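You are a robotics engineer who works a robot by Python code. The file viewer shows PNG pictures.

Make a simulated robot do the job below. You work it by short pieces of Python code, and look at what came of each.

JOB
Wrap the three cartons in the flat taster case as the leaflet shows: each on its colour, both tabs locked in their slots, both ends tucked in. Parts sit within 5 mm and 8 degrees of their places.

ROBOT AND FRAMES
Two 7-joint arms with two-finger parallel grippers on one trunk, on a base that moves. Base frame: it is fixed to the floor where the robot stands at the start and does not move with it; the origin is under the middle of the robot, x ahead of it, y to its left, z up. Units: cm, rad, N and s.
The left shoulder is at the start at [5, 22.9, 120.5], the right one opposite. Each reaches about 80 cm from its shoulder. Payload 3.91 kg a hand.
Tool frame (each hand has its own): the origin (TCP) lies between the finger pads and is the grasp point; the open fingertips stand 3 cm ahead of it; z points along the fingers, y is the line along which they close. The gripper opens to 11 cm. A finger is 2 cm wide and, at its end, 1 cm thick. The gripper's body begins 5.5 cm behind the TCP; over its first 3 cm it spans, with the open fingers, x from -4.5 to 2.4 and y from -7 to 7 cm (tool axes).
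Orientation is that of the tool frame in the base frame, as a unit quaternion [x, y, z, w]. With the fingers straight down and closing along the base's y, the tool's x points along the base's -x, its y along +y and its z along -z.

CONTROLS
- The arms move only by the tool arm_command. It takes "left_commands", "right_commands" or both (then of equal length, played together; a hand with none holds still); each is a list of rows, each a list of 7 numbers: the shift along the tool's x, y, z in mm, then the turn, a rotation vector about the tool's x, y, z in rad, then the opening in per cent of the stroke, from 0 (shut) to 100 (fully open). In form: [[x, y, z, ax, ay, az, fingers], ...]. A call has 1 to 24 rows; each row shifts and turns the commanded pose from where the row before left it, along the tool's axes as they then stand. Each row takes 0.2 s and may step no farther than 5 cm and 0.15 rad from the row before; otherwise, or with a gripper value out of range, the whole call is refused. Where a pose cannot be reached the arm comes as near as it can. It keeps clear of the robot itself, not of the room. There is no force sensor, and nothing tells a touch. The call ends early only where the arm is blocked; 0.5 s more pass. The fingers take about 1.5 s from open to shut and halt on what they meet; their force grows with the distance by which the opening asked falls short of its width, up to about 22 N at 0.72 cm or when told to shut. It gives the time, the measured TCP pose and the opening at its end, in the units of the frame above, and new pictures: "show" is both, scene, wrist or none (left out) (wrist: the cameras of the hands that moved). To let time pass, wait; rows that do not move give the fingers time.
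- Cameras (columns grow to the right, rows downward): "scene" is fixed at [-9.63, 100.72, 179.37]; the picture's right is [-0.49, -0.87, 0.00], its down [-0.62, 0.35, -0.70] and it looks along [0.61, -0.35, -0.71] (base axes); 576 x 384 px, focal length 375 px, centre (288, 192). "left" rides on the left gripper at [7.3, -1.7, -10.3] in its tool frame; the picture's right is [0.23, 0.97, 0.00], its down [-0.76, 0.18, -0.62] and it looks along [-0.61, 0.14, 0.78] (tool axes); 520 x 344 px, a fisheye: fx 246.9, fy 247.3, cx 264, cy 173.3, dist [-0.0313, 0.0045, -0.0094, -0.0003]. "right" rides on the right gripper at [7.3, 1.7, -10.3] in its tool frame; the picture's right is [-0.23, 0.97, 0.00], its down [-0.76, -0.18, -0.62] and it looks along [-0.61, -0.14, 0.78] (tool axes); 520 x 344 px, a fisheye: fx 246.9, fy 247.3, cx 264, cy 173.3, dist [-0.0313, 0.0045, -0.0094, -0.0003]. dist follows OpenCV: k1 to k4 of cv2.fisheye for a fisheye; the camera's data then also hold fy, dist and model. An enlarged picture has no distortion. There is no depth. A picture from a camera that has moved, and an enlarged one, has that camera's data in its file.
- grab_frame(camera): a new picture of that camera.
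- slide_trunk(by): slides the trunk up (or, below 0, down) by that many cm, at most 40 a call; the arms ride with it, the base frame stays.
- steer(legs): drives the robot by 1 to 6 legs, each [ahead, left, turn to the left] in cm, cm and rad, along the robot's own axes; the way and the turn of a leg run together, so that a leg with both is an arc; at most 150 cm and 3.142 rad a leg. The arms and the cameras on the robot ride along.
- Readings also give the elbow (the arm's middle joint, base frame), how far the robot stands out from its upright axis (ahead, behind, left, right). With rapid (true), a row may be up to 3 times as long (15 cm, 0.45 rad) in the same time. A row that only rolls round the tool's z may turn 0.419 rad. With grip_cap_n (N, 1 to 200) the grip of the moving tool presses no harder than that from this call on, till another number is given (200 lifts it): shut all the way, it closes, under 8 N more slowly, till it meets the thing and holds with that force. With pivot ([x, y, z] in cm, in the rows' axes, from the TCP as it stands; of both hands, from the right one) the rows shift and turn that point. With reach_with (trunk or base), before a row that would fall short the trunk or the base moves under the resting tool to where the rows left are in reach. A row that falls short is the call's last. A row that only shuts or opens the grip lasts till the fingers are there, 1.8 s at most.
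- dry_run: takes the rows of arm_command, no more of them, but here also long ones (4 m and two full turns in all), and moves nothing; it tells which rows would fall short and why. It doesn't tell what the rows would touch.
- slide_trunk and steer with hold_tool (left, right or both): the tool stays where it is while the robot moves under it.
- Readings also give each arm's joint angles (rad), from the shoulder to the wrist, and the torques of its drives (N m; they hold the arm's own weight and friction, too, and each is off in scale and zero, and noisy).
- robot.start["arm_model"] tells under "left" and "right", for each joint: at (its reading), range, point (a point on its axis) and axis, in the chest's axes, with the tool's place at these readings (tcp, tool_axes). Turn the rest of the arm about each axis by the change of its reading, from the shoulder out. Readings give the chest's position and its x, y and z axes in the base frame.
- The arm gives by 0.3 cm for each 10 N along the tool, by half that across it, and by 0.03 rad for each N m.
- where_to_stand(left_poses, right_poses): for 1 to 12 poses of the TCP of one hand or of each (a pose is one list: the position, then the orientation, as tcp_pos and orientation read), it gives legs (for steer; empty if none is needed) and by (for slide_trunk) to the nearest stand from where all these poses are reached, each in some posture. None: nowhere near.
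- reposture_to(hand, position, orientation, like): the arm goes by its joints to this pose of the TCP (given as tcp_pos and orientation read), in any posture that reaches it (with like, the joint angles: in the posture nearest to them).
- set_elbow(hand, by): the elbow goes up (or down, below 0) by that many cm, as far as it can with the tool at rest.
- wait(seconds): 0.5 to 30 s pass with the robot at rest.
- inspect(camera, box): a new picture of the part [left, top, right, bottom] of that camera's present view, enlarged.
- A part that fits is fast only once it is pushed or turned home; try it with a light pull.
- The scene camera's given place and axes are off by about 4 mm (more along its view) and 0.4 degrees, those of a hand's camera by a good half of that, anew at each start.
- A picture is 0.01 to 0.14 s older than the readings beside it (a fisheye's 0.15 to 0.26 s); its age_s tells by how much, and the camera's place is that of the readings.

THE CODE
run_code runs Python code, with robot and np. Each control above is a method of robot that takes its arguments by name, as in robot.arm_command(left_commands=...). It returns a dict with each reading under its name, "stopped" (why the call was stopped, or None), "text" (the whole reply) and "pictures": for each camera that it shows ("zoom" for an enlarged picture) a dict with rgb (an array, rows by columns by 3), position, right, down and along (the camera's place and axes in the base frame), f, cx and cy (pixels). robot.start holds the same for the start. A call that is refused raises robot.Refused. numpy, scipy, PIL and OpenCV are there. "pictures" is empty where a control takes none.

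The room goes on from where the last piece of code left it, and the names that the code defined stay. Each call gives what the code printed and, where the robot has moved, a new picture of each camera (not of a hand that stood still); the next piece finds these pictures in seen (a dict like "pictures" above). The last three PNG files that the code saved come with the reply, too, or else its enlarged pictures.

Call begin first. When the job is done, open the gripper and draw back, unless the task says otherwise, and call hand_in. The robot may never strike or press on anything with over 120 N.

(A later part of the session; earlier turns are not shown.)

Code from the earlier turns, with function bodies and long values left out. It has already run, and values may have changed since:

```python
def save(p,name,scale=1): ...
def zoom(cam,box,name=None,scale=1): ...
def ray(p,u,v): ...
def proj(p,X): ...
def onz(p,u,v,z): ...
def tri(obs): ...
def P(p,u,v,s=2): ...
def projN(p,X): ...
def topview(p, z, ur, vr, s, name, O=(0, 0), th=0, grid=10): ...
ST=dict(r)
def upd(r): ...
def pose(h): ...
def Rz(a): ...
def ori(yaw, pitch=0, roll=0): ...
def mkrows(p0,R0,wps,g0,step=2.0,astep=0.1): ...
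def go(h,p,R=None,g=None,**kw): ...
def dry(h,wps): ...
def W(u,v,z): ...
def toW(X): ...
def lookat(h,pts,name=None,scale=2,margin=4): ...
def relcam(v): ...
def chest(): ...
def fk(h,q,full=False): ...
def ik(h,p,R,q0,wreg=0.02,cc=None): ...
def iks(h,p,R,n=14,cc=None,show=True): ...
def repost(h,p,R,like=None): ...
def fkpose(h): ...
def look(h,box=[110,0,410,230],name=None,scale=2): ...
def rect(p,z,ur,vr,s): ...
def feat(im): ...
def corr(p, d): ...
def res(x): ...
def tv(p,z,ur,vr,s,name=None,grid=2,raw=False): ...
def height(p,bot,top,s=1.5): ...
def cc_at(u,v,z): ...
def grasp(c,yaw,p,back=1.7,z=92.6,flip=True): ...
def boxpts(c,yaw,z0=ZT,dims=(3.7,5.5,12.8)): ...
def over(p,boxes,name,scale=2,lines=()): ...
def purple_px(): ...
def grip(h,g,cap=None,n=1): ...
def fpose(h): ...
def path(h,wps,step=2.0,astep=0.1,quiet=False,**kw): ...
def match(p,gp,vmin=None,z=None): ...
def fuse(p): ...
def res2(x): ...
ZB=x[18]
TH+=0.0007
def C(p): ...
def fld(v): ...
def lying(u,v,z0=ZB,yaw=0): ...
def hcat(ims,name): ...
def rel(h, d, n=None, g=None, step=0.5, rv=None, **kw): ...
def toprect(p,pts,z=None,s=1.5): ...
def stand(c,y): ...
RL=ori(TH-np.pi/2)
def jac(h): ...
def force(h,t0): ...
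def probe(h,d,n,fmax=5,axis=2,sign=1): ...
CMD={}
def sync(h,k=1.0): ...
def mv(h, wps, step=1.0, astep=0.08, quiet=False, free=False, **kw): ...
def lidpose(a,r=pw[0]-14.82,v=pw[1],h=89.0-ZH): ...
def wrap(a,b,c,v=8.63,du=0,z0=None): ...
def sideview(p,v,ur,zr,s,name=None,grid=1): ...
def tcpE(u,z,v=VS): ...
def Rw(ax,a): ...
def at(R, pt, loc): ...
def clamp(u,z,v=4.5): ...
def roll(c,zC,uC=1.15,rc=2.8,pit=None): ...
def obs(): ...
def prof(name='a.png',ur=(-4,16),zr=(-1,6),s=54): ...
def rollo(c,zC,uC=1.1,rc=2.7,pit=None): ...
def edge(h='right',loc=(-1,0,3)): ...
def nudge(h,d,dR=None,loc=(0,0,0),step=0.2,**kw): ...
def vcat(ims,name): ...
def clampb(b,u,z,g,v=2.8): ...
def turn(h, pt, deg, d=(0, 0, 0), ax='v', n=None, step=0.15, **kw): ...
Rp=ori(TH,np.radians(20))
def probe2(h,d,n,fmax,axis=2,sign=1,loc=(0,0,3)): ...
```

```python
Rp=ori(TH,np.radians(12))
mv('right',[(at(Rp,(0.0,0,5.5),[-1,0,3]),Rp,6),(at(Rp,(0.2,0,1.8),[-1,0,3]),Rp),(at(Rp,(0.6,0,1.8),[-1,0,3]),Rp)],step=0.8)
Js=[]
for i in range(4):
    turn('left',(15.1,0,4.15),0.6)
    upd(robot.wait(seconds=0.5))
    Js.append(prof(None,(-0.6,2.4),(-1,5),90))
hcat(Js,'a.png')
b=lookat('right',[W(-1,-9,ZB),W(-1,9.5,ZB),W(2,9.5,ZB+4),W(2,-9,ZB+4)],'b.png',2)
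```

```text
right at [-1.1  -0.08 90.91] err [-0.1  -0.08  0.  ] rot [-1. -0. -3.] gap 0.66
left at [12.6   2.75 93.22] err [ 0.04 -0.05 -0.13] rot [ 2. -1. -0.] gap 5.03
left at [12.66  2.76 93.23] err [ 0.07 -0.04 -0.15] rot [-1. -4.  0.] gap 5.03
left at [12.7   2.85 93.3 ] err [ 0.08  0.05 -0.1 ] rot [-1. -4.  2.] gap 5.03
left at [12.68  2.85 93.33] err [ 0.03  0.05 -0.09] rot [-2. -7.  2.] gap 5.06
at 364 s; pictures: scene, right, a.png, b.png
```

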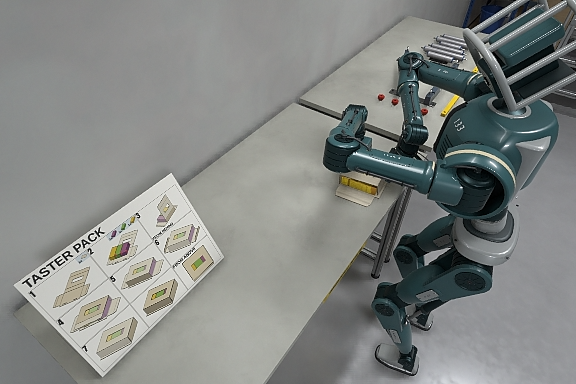

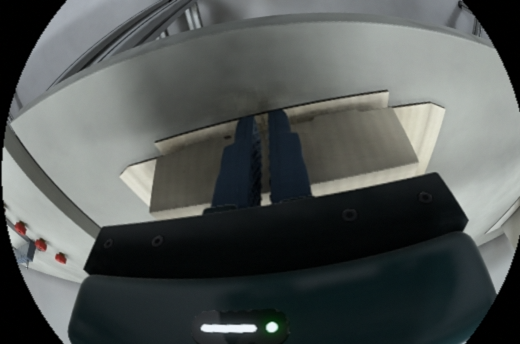

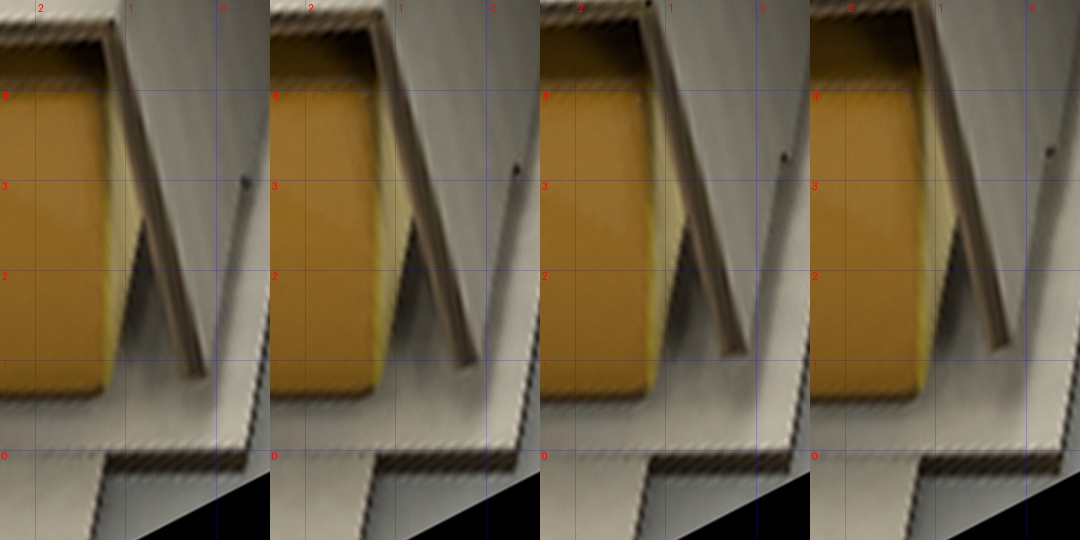

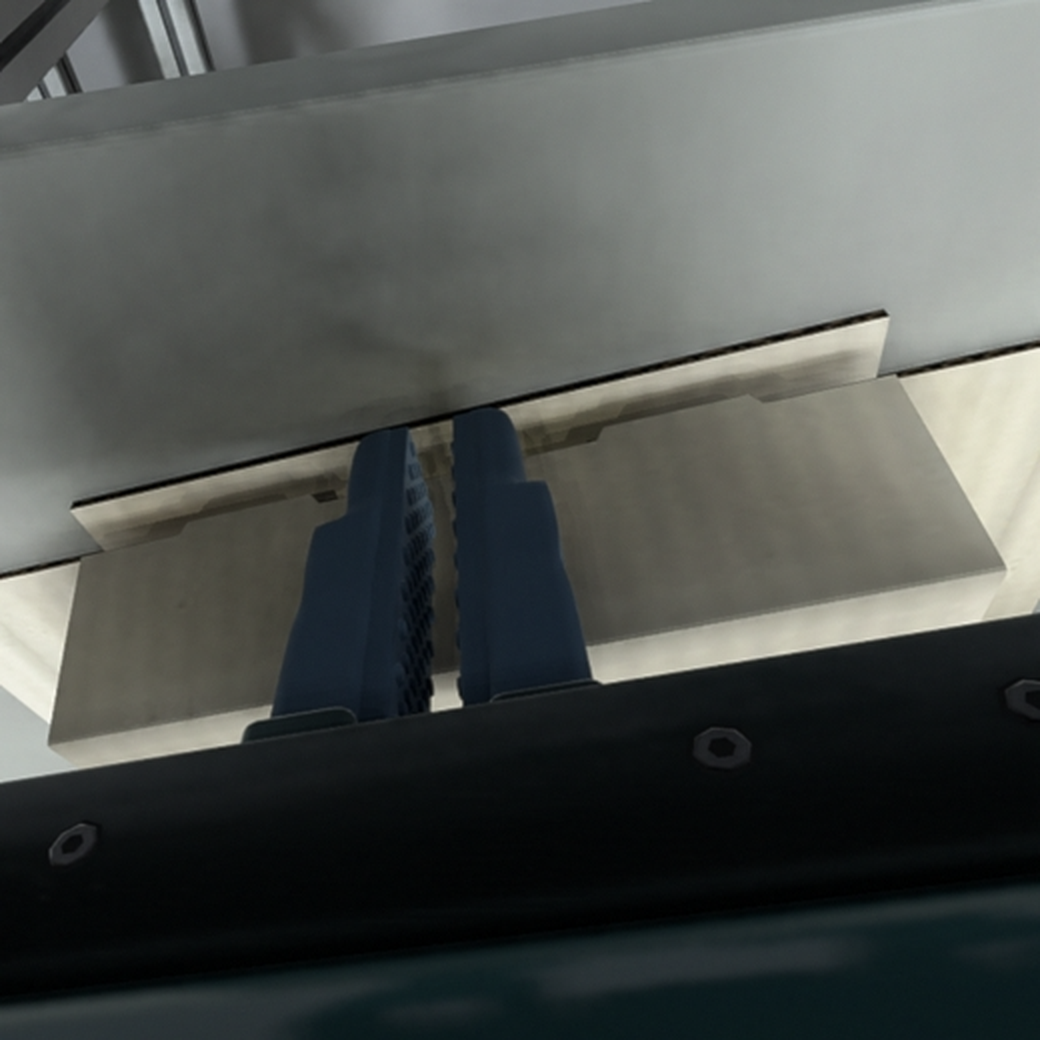

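```python
turn('left',(15.1,0,4.15),-2.4)
nudge('right',(0.45,0,-0.4),Rw('v',np.radians(-4)),(-1,0,3),step=0.12);print(edge())
upd(robot.wait(seconds=0.5))
prof('a.png',(-3,16),(-1,6),54)
b=lookat('right',[W(-1,-9,ZB),W(-1,9.5,ZB),W(2,9.5,ZB+4),W(2,-9,ZB+4)],'b.png',2)
```

```text
left at [12.5   2.81 93.2 ] err [-0.03  0.01 -0.12] rot [ 1. -0.  1.] gap 5.05
right at [-0.9  -0.09 90.39] err [-0.16 -0.09  0.  ] rot [-0.  3. -1.] gap 0.66
[ 0.88 -0.1   1.4 ]
at 367 s; pictures: scene, right, a.png, b.png
```

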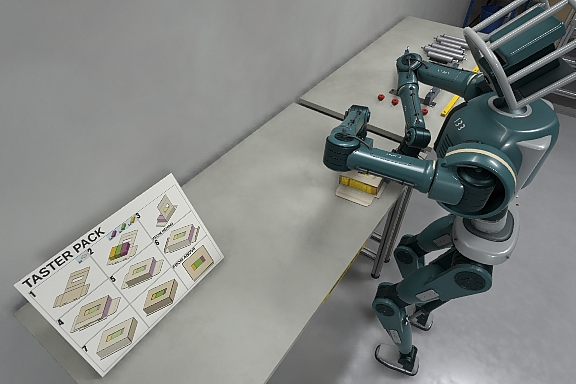

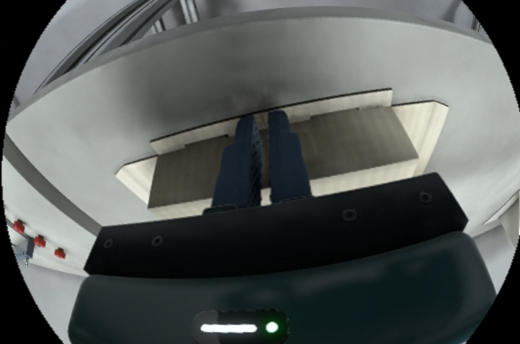

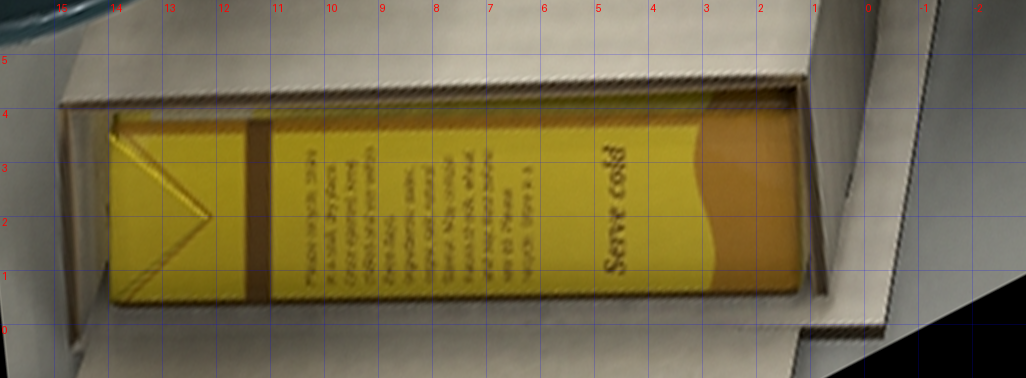

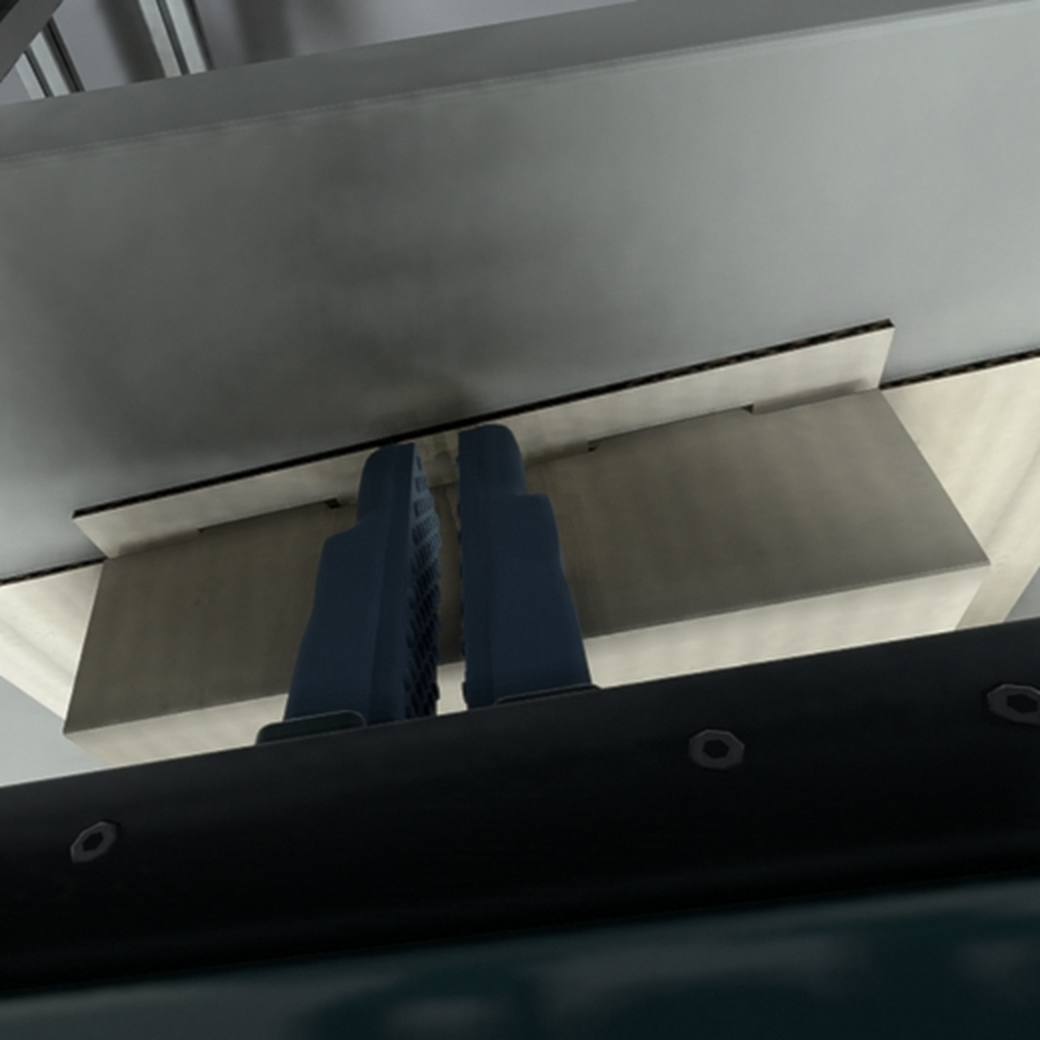

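```python
nudge('right',(0.17,0,0),step=0.09,quiet=True)
for i in range(3):
    turn('left',(15.1,0,4.15),-0.7,(-0.04,0,0))
    nudge('right',(0.0,0,-0.1),quiet=True)
upd(robot.wait(seconds=0.5));K0=prof(None,(-1,3),(-1,5),90)
nudge('right',(-0.6,0,0),step=0.1)
upd(robot.wait(seconds=0.5));K1=prof(None,(-1,3),(-1,5),90)
hcat([K0,K1],'a.png')
b=lookat('right',[W(-1,-9,ZB),W(-1,9.5,ZB),W(2,9.5,ZB+4),W(2,-9,ZB+4)],'b.png',2)
```

```text
left at [12.41  2.83 93.15] err [-0.05  0.03 -0.14] rot [ 2. -6.  1.] gap 5.05
left at [12.3   2.77 93.15] err [-0.08 -0.03 -0.11] rot [ 1. -2.  1.] gap 5.05
left at [12.31  2.78 93.19] err [-0.   -0.02 -0.03] rot [2. 6. 2.] gap 5.05
right at [-1.19 -0.02 90.19] err [-0.02 -0.02  0.1 ] rot [1. 1. 1.] gap 0.66
at 373 s; pictures: scene, right, a.png, b.png
```

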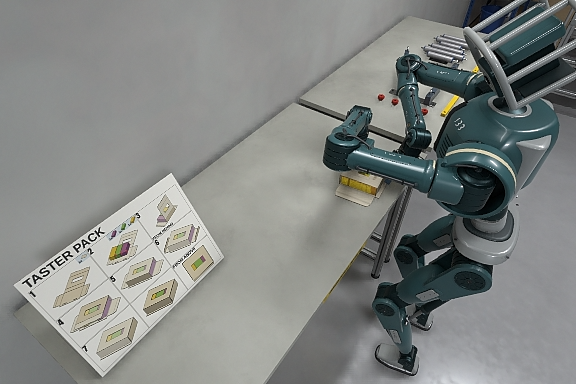

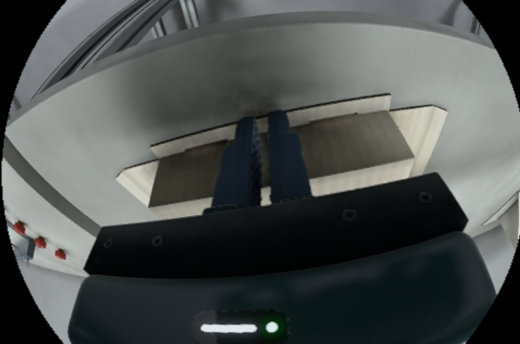

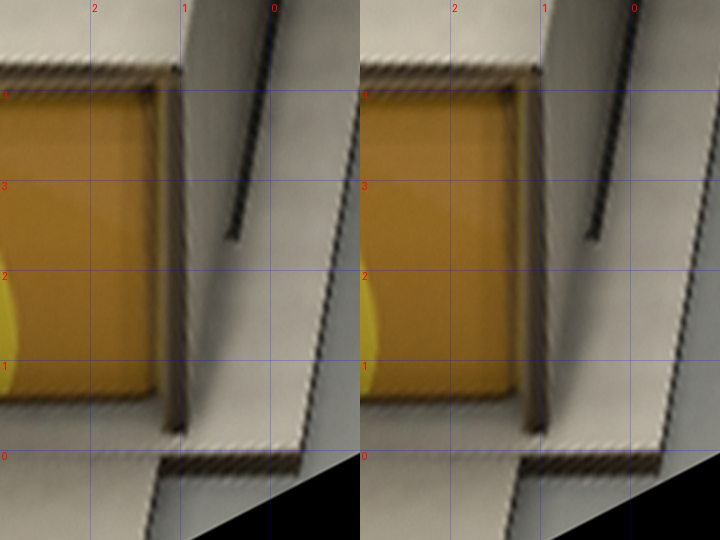

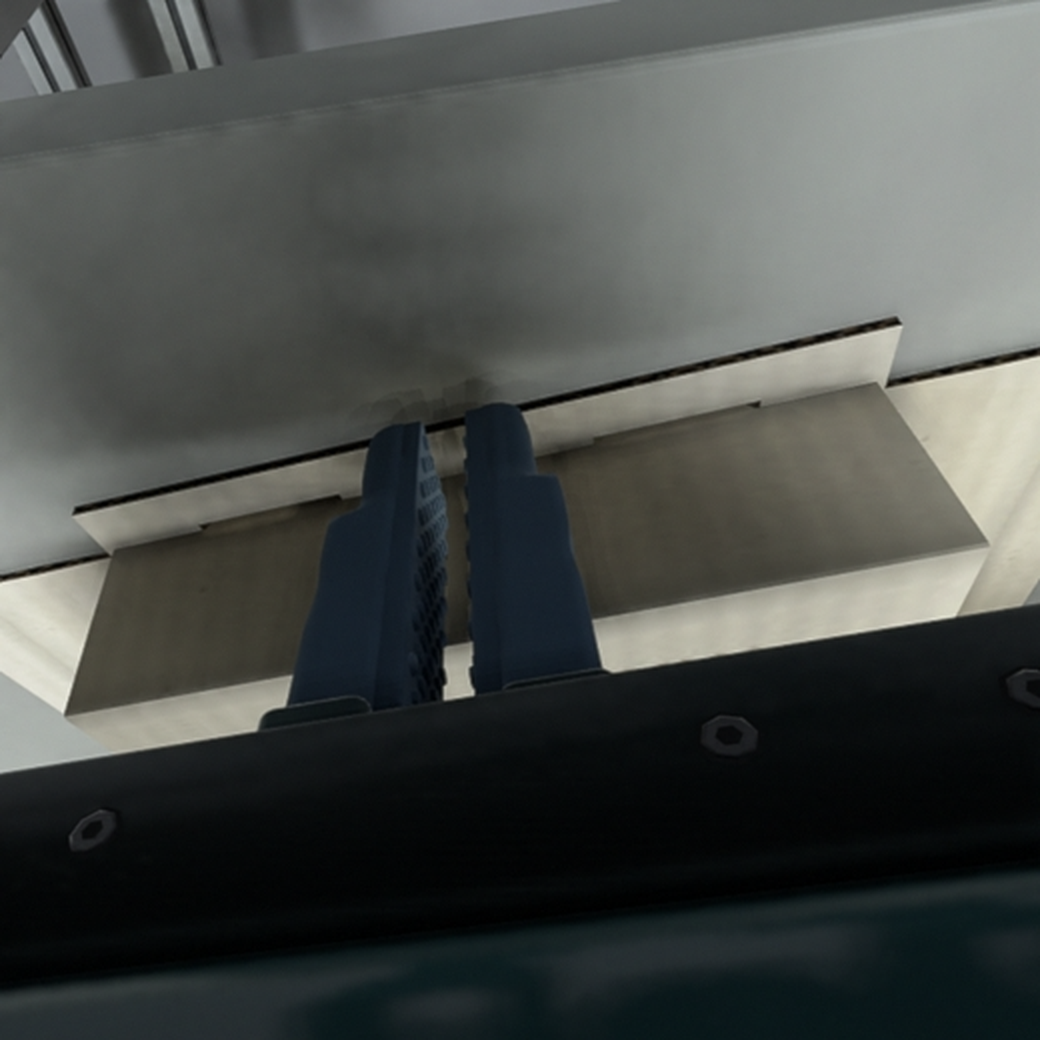

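```python
Rp=ori(TH,np.radians(14))
mv('right',[(at(Rp,(0.3,0,5.6),[-1,0,3]),Rp),(at(Rp,(1.3,0,5.6),[1,0,3]),Rp,73),(at(Rp,(1.45,0,4.6),[1,0,3]),Rp)],step=0.8)
probe2('right',(0,0,-0.2),8,20,loc=(1,0,3))
upd(robot.wait(seconds=0.5));K0=prof(None,(-1,3),(-1,5),80)
grip('left',6.2/0.11)
nudge('left',(0,0,1.5),step=0.5)
upd(robot.wait(seconds=0.5));K1=prof(None,(-1,3),(-1,5),80)
e=edge('right',(1,0,3));dzz=toW(fpose('right')[0])[2]-toW(CMD['right'][0])[2]
nudge('right',(0,0,dzz+0.3),step=0.15)
upd(robot.wait(seconds=2));K2=prof(None,(-1,3),(-1,5),80)
hcat([K0,K1,K2],'a.png');print(edge('right',(1,0,3)))
b=lookat('right',[W(-1,-9,ZB),W(-1,9.5,ZB),W(2,9.5,ZB+4),W(2,-9,ZB+4)],'b.png',2)
```

```text
right at [ 1.56 -0.11 94.19] err [-0.13 -0.11  0.06] rot [ 0.  5. -1.] gap 8.03
0 [ 1.34 -0.22  4.49] err [-0.09 -0.22  0.09] F [0. 0. 0.]
1 [1.3  0.02 4.28] err [-0.15  0.01  0.08] F [ 0.77  2.04 -1.58]
2 [ 1.28 -0.1   4.17] err [-0.16 -0.11  0.17] F [-2.3  -0.62  3.07]
3 [ 1.31 -0.1   4.21] err [-0.13 -0.1   0.41] F [-2.71 -2.5   9.39]
4 [ 1.27 -0.11  4.15] err [-0.17 -0.11  0.55] F [-2.15 -5.4  14.96]
5 [ 1.29 -0.1   4.16] err [-0.16 -0.1   0.76] F [-3.14 -2.94 16.79]
6 [ 1.3  -0.08  4.14] err [-0.14 -0.08  0.94] F [-2.78 -3.77 21.37]
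left gap 6.26 None
left at [12.12  2.86 94.6 ] err [-0.19  0.06 -0.12] rot [-1. -3. -3.] gap 6.26
right at [ 1.45  0.04 94.04] err [-0.25  0.04  0.06] rot [1. 0. 2.] gap 8.03
[1.23 0.07 4.5 ]
at 387 s; pictures: scene, right, left, a.png, b.png
```

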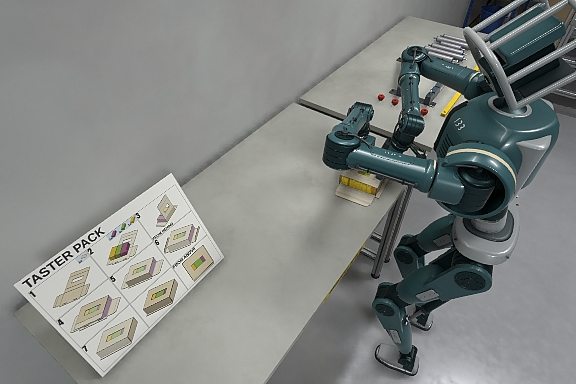

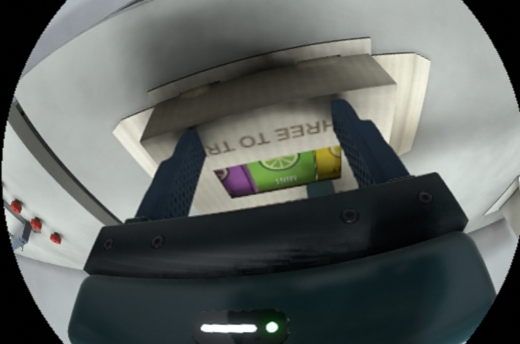

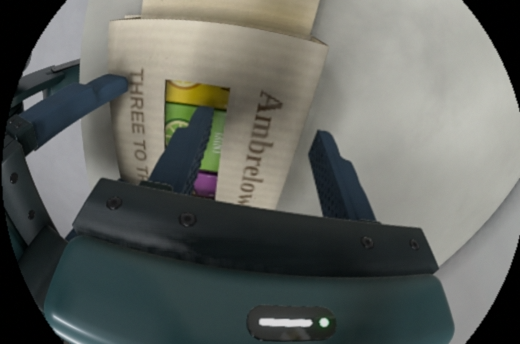

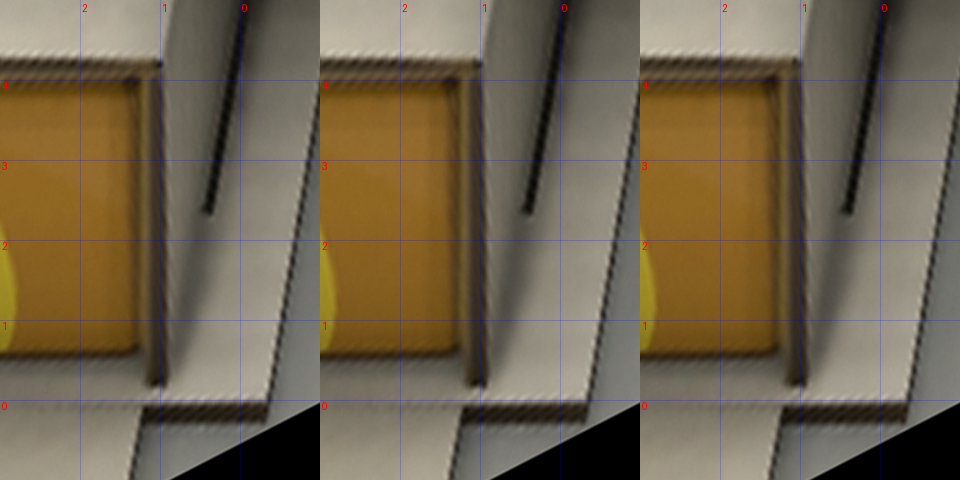

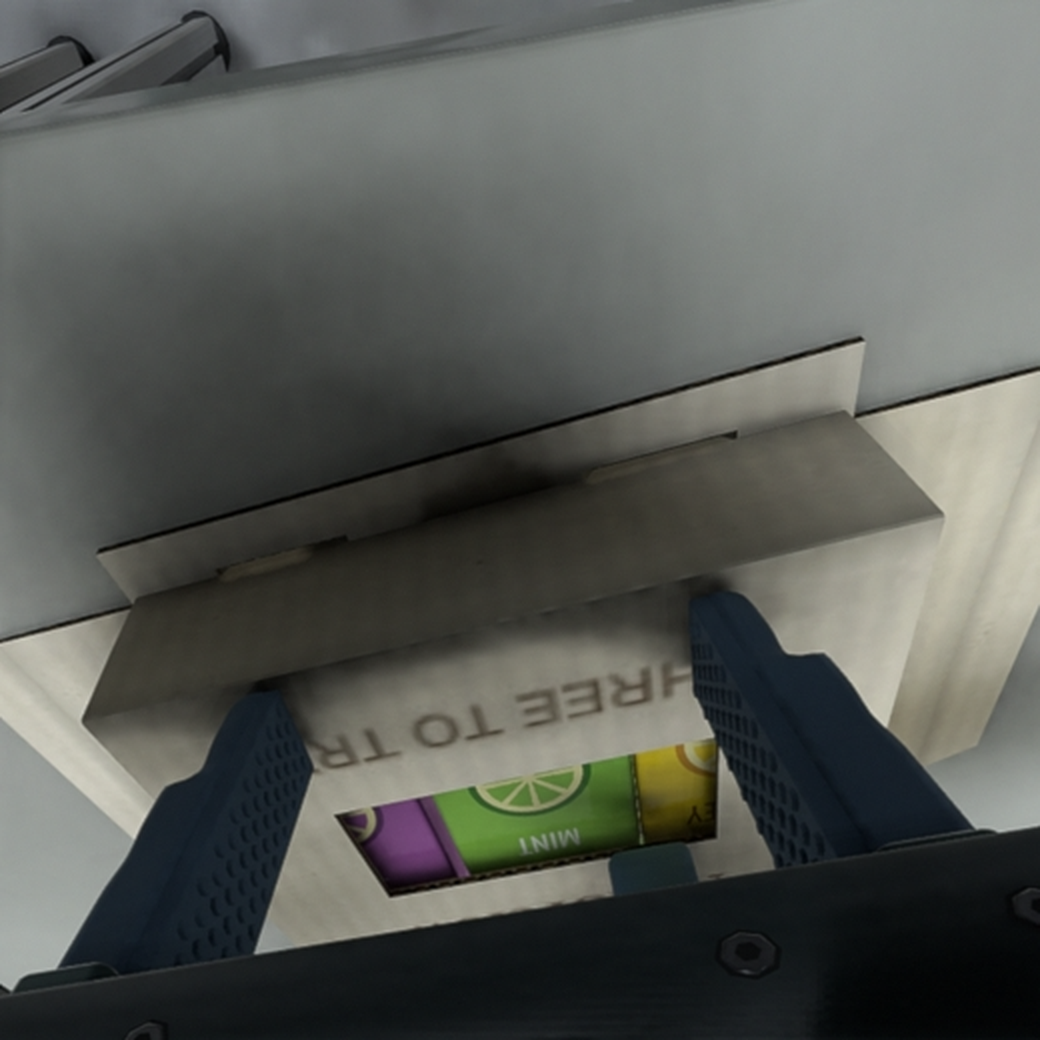

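```python
mv('left',[(W(13,4,100),RL),(W(8,30,104),RL,100)],step=2.5,free=True)
mv('right',[(W(3,0,100),Rp),(W(9,-1,107),ori(TH,-0.25),100)],step=2,free=True)
upd(robot.wait(seconds=0.6))
v=lookat('right',[W(-2,-15,ZB),W(-2,15,ZB),W(16,15,ZB),W(16,-15,ZB),W(16,0,ZB+5)],margin=3);vt=v
tv(v,ZB,(-2,17),(-16,16),34,'a.png',grid=1);tv(v,ZB+4.22,(-2,17),(-11,11),40,'b.png',grid=1)
s_=lookat('scene',[W(-2,-15,ZB),W(-2,15,ZB),W(16,15,ZB),W(16,-15,ZB),W(16,0,ZB+5)],'c.png',1.8)
```

```text
left at [  8.08  29.83 103.75] err [ 0.08 -0.17 -0.25] rot [-0. -2. -5.] gap 11.02
right at [  8.88  -1.15 107.08] err [-0.12 -0.15  0.08] rot [-1. -2.  2.] gap 10.99
at 394 s; pictures: scene, right, left, a.png, b.png, c.png
```

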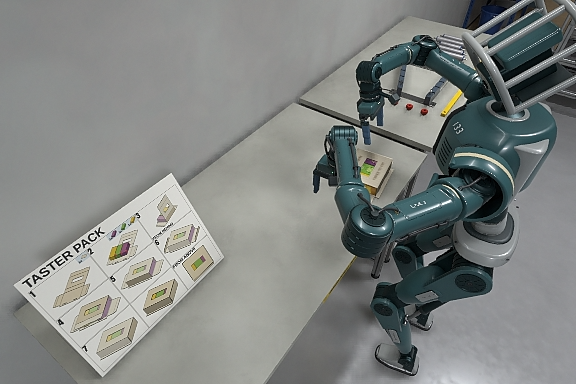

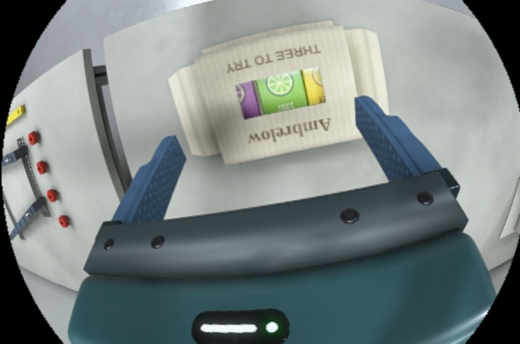

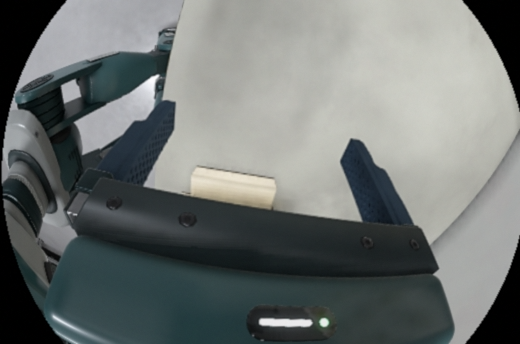

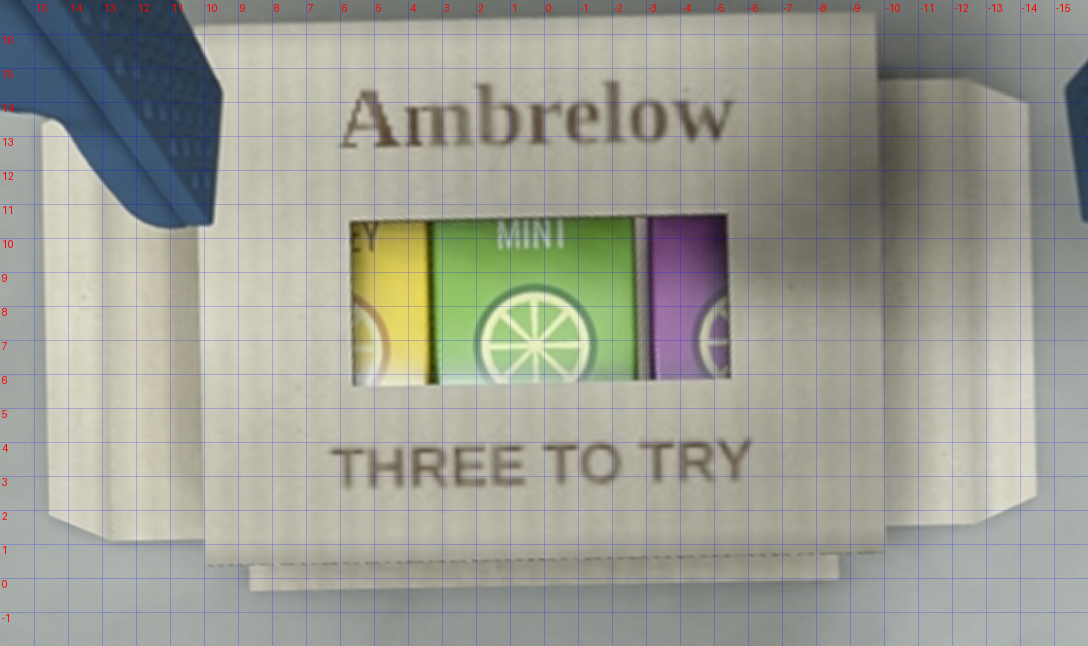

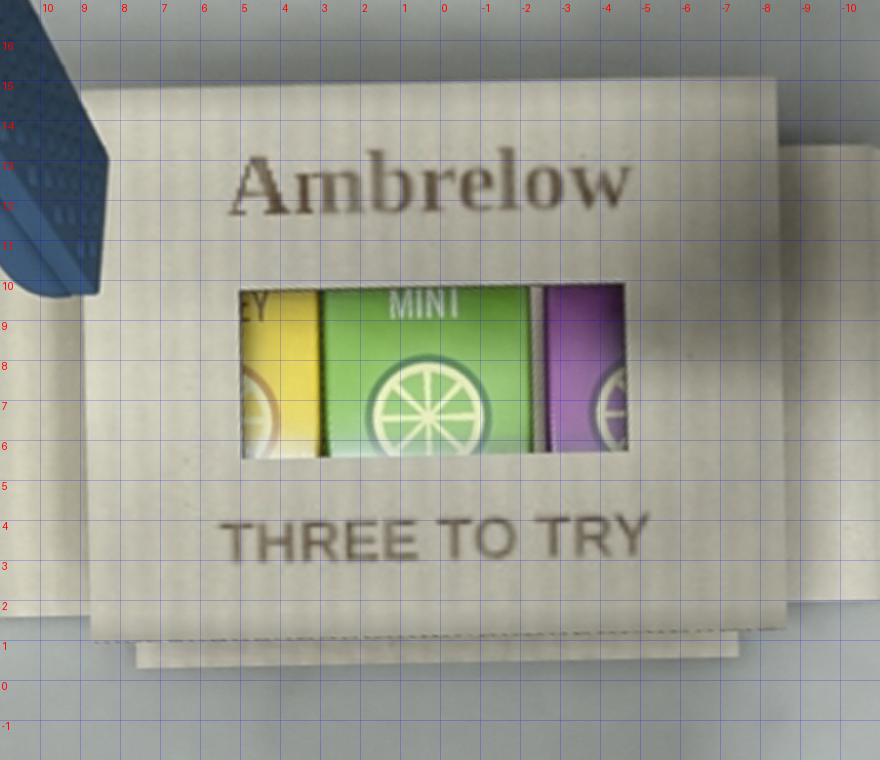

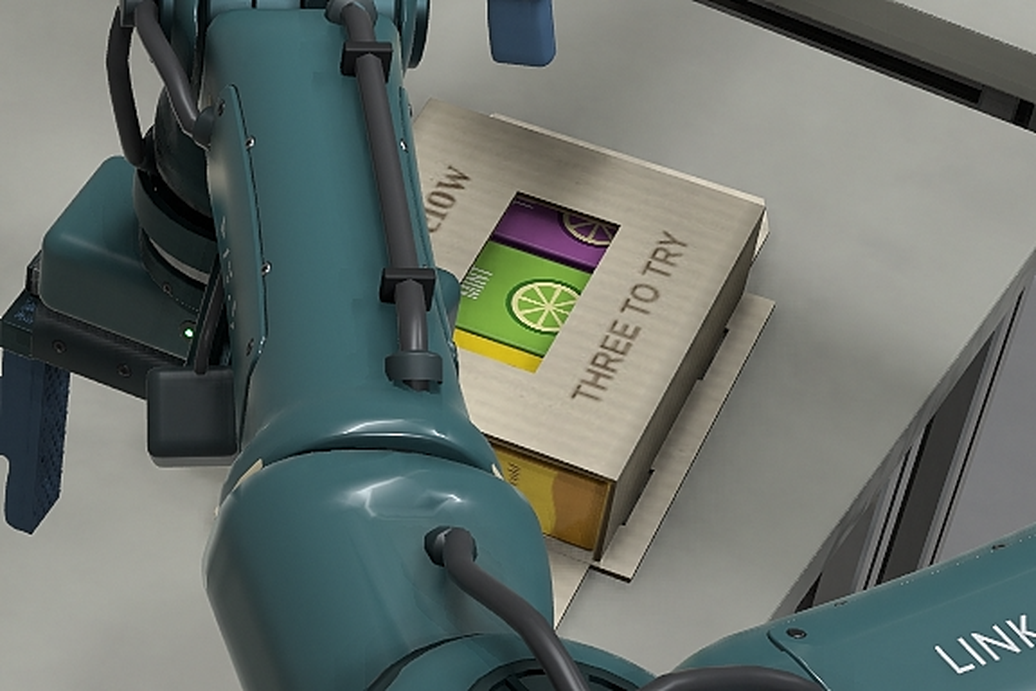

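```python
O=W(-0.2,0.02,0)[:2];TH+=0.0202
RL=ori(TH-np.pi/2);RR=ori(TH+np.pi/2);R0_=ori(TH)
RH=Rw('u',np.radians(15))*RR;print(toW(RH.apply([0,0,1])+W(0,0,0)))
mv('right',[(W(8.05,-7,100),RH,100),(at(RH,(8.05,-5,4.8),[0,0,3]),RH)],step=1.5,astep=0.12,free=True);print(ST['right_joint angles'])
probe2('right',(0,0,-0.15),10,14,loc=(1,0,3))
RT=Rw('u',np.radians(-5))*R0_;print(toW(RT.apply([0,1,0])+W(0,0,0)))
G1=3.0
def outer(R,v,z,u=8.1,g=G1,s=1): return at(R,(u,s*v,z),[0,s*g/2,3]),R
mv('left',[(W(8,24,102),ori(TH-0.7),G1/0.11),outer(RT,15.3,6),outer(RT,15.3,1.0)],step=1.5,astep=0.12,free=True);print(ST['left_joint angles'])
upd(robot.wait(seconds=0.5))
def lookend(h,s,name='a.png',sc=1.8):
    return lookat(h,[W(0.5,s*7.5,ZB+4.3),W(0.5,s*16,ZB),W(12,s*16,ZB),W(12,s*7.5,ZB+4.3),W(1,s*12,ZB+6)],name,sc)
a=lookend('left',1)
```

```text
[ 0.    0.26 -0.97]
right at [ 8.   -5.64 93.97] err [-0.05  0.14 -0.11] rot [ 1.  0. -1.] gap 10.99
[1.361, 0.836, -1.534, 2.15, 1.461, -1.295, -0.284]
0 [ 8.01 -5.75  4.35] err [-0.02  0.14  0.01] F [0. 0. 0.]
1 [ 7.91 -5.86  4.28] err [-0.12  0.03  0.1 ] F [-0.8  -1.55  2.92]
2 [ 7.86 -5.83  4.26] err [-0.17  0.07  0.22] F [-0.53 -0.17  4.93]
3 [ 7.89 -5.84  4.25] err [-0.14  0.06  0.36] F [0.27 0.59 2.88]
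4 [ 7.92 -5.79  4.33] err [-0.12  0.1   0.59] F [-0.87 -0.46  9.12]
5 [ 7.94 -5.78  4.36] err [-0.1   0.11  0.77] F [-1.49 -1.19 12.  ]
6 [ 7.93 -5.88  4.32] err [-0.11  0.01  0.88] F [-2.33  0.13 15.53]
[-0.    1.   -0.09]
left at [ 8.02 14.27 90.34] err [-0.08  0.2  -0.16] rot [-0. -0.  0.] gap 2.98
[1.587, 0.599, -1.894, 2.07, 1.436, -1.203, 1.504]
at 406 s; pictures: scene, right, left, a.png
```

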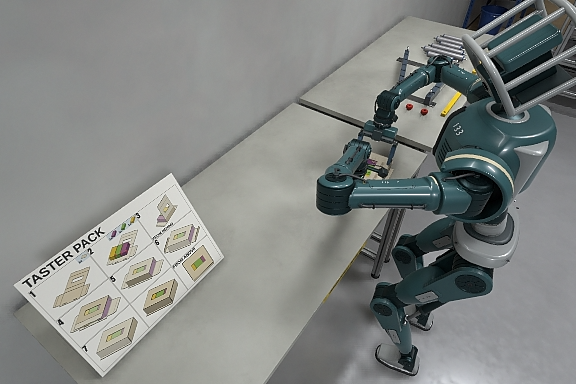

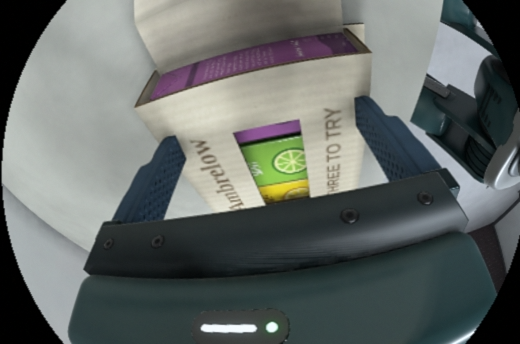

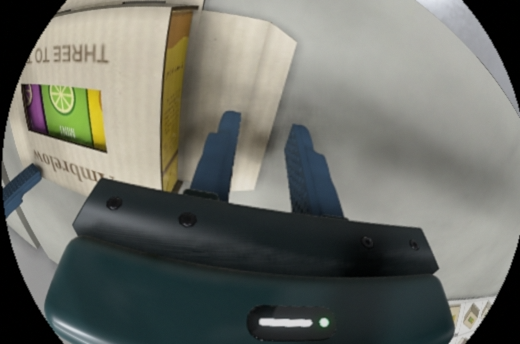

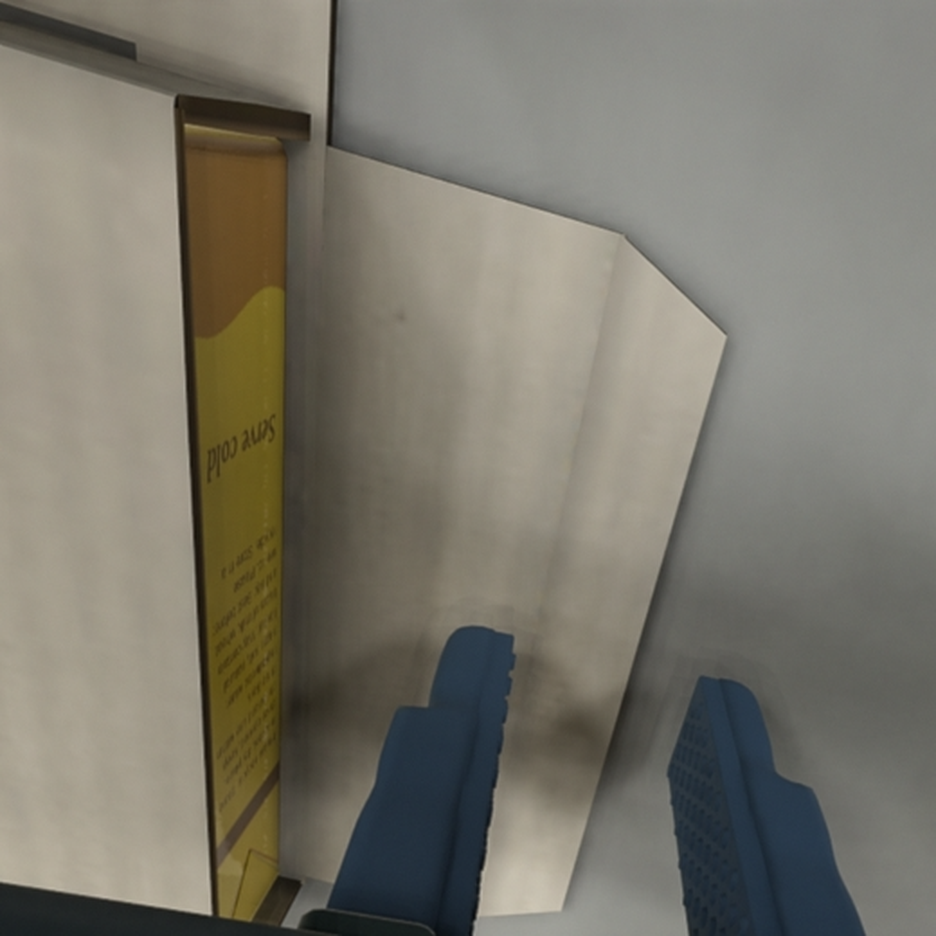

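```python
UF=5.5
mv('left',[outer(RT,15.0,0.3,UF)],step=0.7,free=True)
probe2('left',(0,0,-0.1),9,3.0,loc=(0,1.5,3))
```

```text
left at [ 5.48 13.62 89.94] err [-0.02 -0.15  0.14] rot [ 0. -2. -1.] gap 2.98
0 [ 5.51 15.04  0.37] err [0.02 0.12 0.1 ] F [0. 0. 0.]
1 [ 5.55 14.86  0.23] err [ 0.06 -0.06  0.07] F [ 0.94  1.33 -0.47]
2 [ 5.44 15.06  0.07] err [-0.05  0.14 -0.  ] F [ 1.14 -0.94 -1.32]
3 [ 5.46 15.01  0.  ] err [-0.02  0.08  0.03] F [-0.19  2.6   0.96]
4 [ 5.45 15.03 -0.06] err [-0.05  0.1   0.07] F [-0.14  1.72  0.78]
5 [ 5.55 14.94 -0.27] err [ 0.06  0.01 -0.04] F [-0.31  1.33  0.1 ]
6 [ 5.56 14.94 -0.27] err [0.06 0.01 0.06] F [ 0.59 -0.38 -2.09]
7 [ 5.53 14.97 -0.36] err [0.03 0.04 0.07] F [0.54 3.43 0.9 ]
8 [ 5.54 14.97 -0.36] err [0.04 0.04 0.17] F [-0.15 -0.39  3.34]
at 412 s; pictures: scene, left
```

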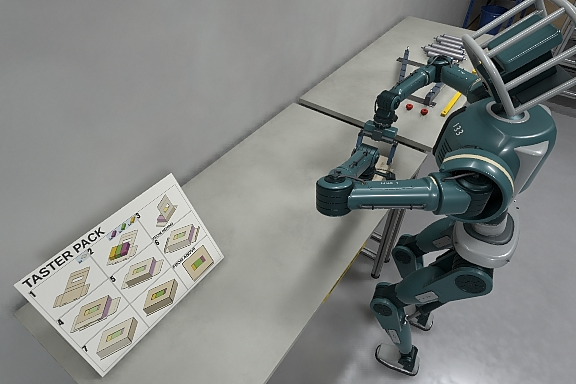

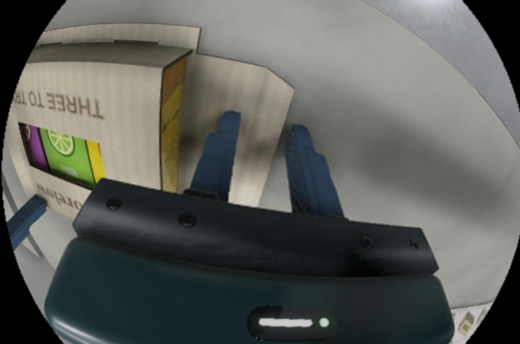

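```python
nudge('left',(0,0,0.12),quiet=True)
t0=np.array(ST['left_joint torques'])
def st(h,g=G1,s=1):
    gg=ST[h+'_finger_gap'];print(edge(h,(0,s*gg/2,3)),'err',toW(fpose(h)[0])-toW(CMD[h][0]),'F',force(h,t0),'gap',gg)
for i in range(9):
    nudge('left',(0,-0.12,0),quiet=True);st('left')
    if force('left',t0)[1]>9: break
upd(robot.wait(seconds=0.5));a=lookend('left',1)
```

```text
[ 5.53 14.98 -0.37] err [0.03 0.17 0.04] F [-0.43  2.29  0.78] gap 2.99
[ 5.51 14.98 -0.38] err [0.02 0.25 0.02] F [-1.29  5.3   1.44] gap 3.06
[ 5.49 14.73 -0.3 ] err [0.   0.15 0.11] F [-1.65  0.26 -1.34] gap 3.0
[ 5.56 14.57 -0.28] err [0.07 0.1  0.12] F [-2.92  2.85  0.69] gap 3.02
[ 5.56 14.54 -0.3 ] err [0.07 0.16 0.11] F [-2.26  4.97  2.48] gap 3.07
[ 5.6  14.47 -0.35] err [0.11 0.2  0.05] F [-3.2   6.37  3.07] gap 3.07
[ 5.6  14.44 -0.32] err [0.1  0.25 0.08] F [-2.1   9.81  3.45] gap 3.14
at 417 s; pictures: scene, left, a.png
```

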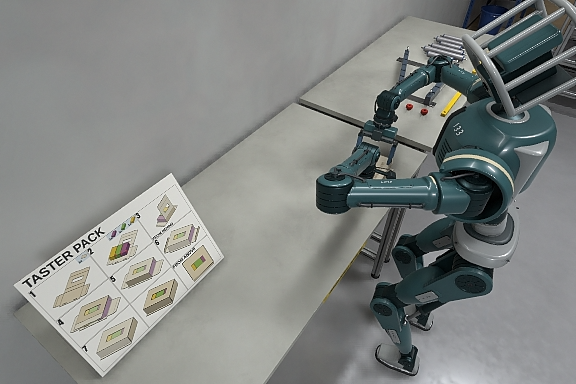

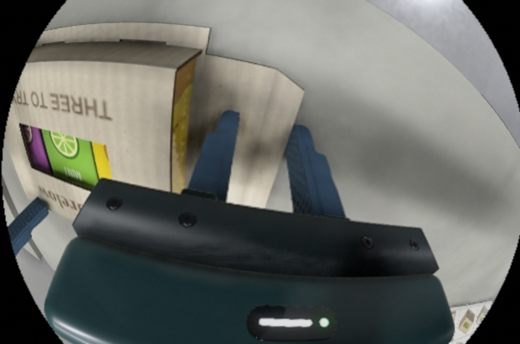

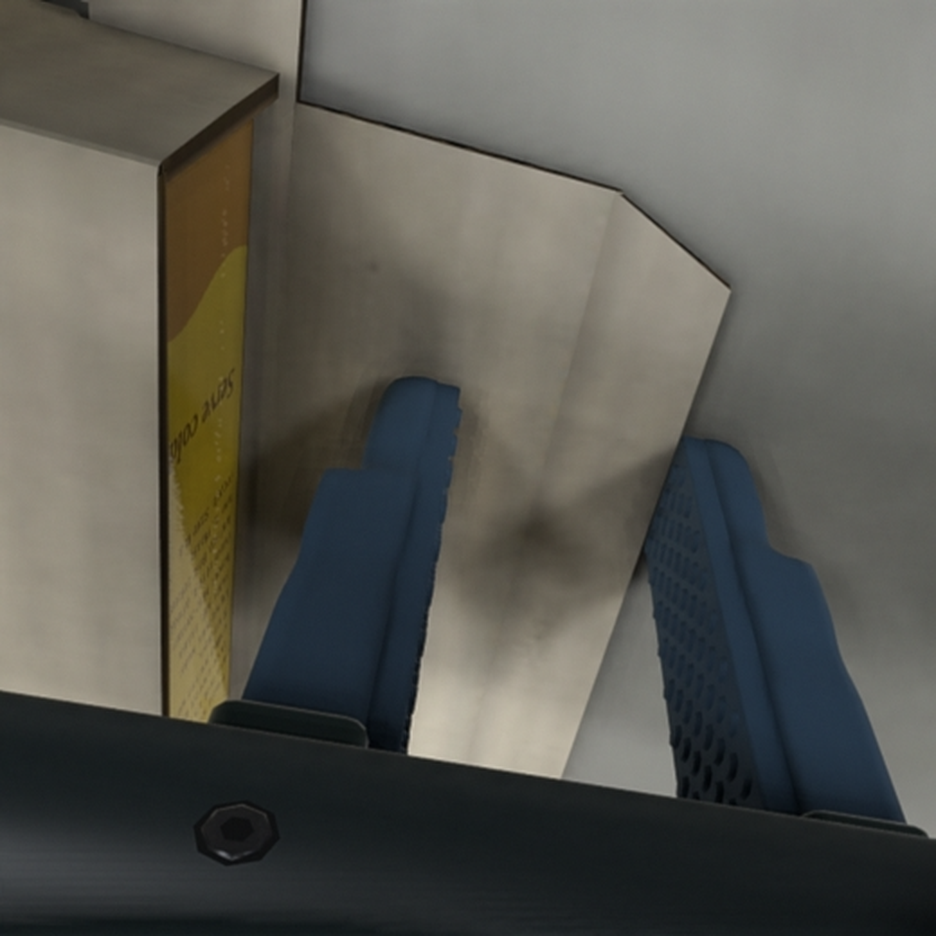

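```python
def cmdedge(h,loc): p,R=CMD[h];return toW(p+R.apply(loc))-[0,0,ZB]
e0=cmdedge('left',(0,1.5,3));print(e0)
def arc1(a,e0=e0,s=1,pre=0,dz=0,R=None):
    a=np.radians(a);return outer(RT if R is None else R,s*e0[1]-5.83*(1-np.cos(a))+pre,e0[2]+5.83*np.sin(a)+dz,e0[0],s=s)
mv('left',[arc1(a) for a in range(2,21,2)],step=0.25);st('left')
upd(robot.wait(seconds=0.5));a=lookend('left',1)
```

```text
[ 5.49 14.09 -0.41]
left at [ 5.58 12.51 91.17] err [0.09 0.01 0.09] rot [ 0. -1.  0.] gap 3.01
[ 5.58 13.75  1.67] err [0.09 0.01 0.09] F [-1.34 -0.31 -2.04] gap 3.01
at 420 s; pictures: scene, left, a.png
```

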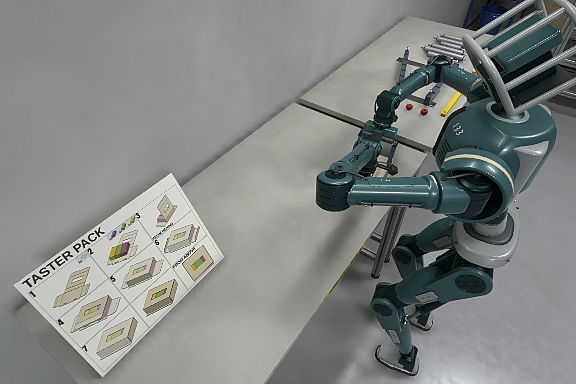

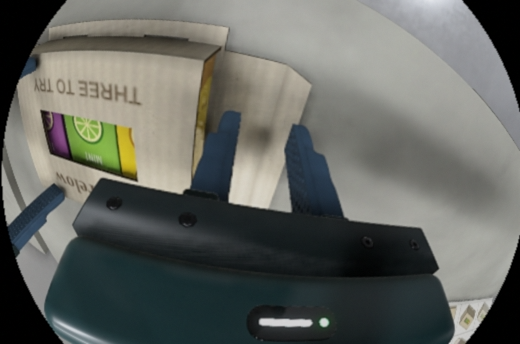

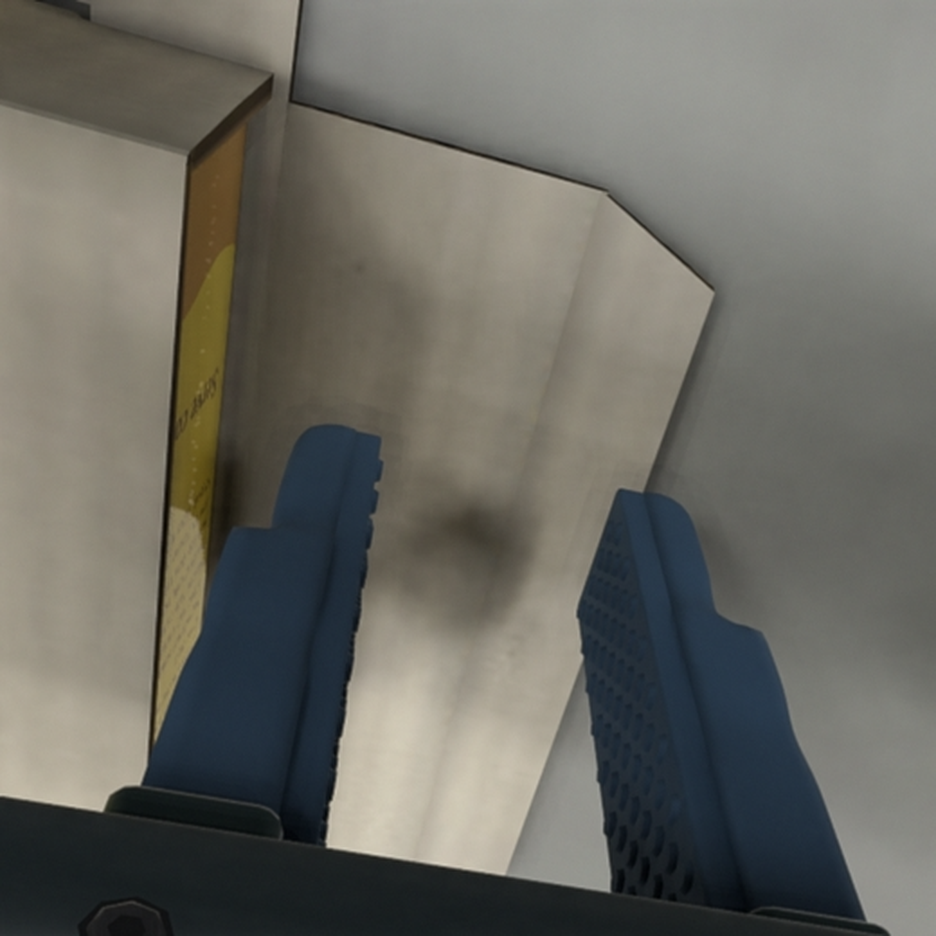

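```python
nudge('right',(0,0,-0.4),quiet=True)
mv('left',[outer(RT,14.9,1.0,UF),outer(RT,14.8,-0.3,UF),outer(RT,14.8,-0.42,UF)],step=0.4)
t0=np.array(ST['left_joint torques'])
for i in range(12):
    nudge('left',(0,-0.15,0),quiet=True);st('left')
    if ST['left_finger_gap']>3.27: break
e0=cmdedge('left',(0,1.5,3));print(e0)
for a in(1,2,3,4,6):
    mv('left',[arc1(a,e0)],step=0.06,quiet=True);st('left')
upd(robot.wait(seconds=0.5));a=lookend('left',1)
```

```text
left at [ 5.58 13.52 89.16] err [ 0.08 -0.04  0.08] rot [ 1. -2.  1.] gap 3.03
[ 5.53 14.62 -0.37] err [ 0.03 -0.05  0.05] F [-0.37  0.95  2.57] gap 3.04
[ 5.58 14.58 -0.33] err [0.08 0.06 0.09] F [-0.41  1.58  2.11] gap 3.04
[ 5.54 14.4  -0.3 ] err [0.03 0.03 0.12] F [0.34 1.9  0.89] gap 3.01
[ 5.56 14.41 -0.3 ] err [0.05 0.16 0.11] F [-0.09  4.24  1.56] gap 3.08
[ 5.67 14.37 -0.29] err [0.17 0.24 0.12] F [-0.1  10.99  3.86] gap 3.11
[ 5.65 14.37 -0.29] err [0.15 0.36 0.12] F [ 0.05 11.49  3.27] gap 3.17
[ 5.65 14.37 -0.3 ] err [0.15 0.48 0.1 ] F [-0.92 16.85  5.13] gap 3.18
[ 5.59 14.35 -0.25] err [0.1  0.58 0.16] F [-1.11 17.26  4.85] gap 3.23
[ 5.6  14.35 -0.25] err [0.1  0.71 0.15] F [-0.42 20.7   5.91] gap 3.26
[ 5.54 14.35 -0.28] err [0.05 0.84 0.12] F [-1.14 21.99  5.62] gap 3.28
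[ 5.5  13.3  -0.42]
[ 5.59 14.21 -0.25] err [0.1  0.65 0.04] F [-0.93 21.28  2.75] gap 3.36
[ 5.61 14.19 -0.22] err [ 0.12  0.63 -0.03] F [-2.13 20.34 -0.33] gap 3.35
[ 5.58 14.22 -0.09] err [0.1  0.65 0.  ] F [-3.84 17.69 -1.14] gap 3.38
[ 5.56 14.2   0.08] err [0.06 0.61 0.07] F [-1.81 18.22 -2.31] gap 3.42
[ 5.57 14.2   0.31] err [0.08 0.63 0.09] F [-1.78 19.18 -1.02] gap 3.43
at 432 s; pictures: scene, left, a.png
```

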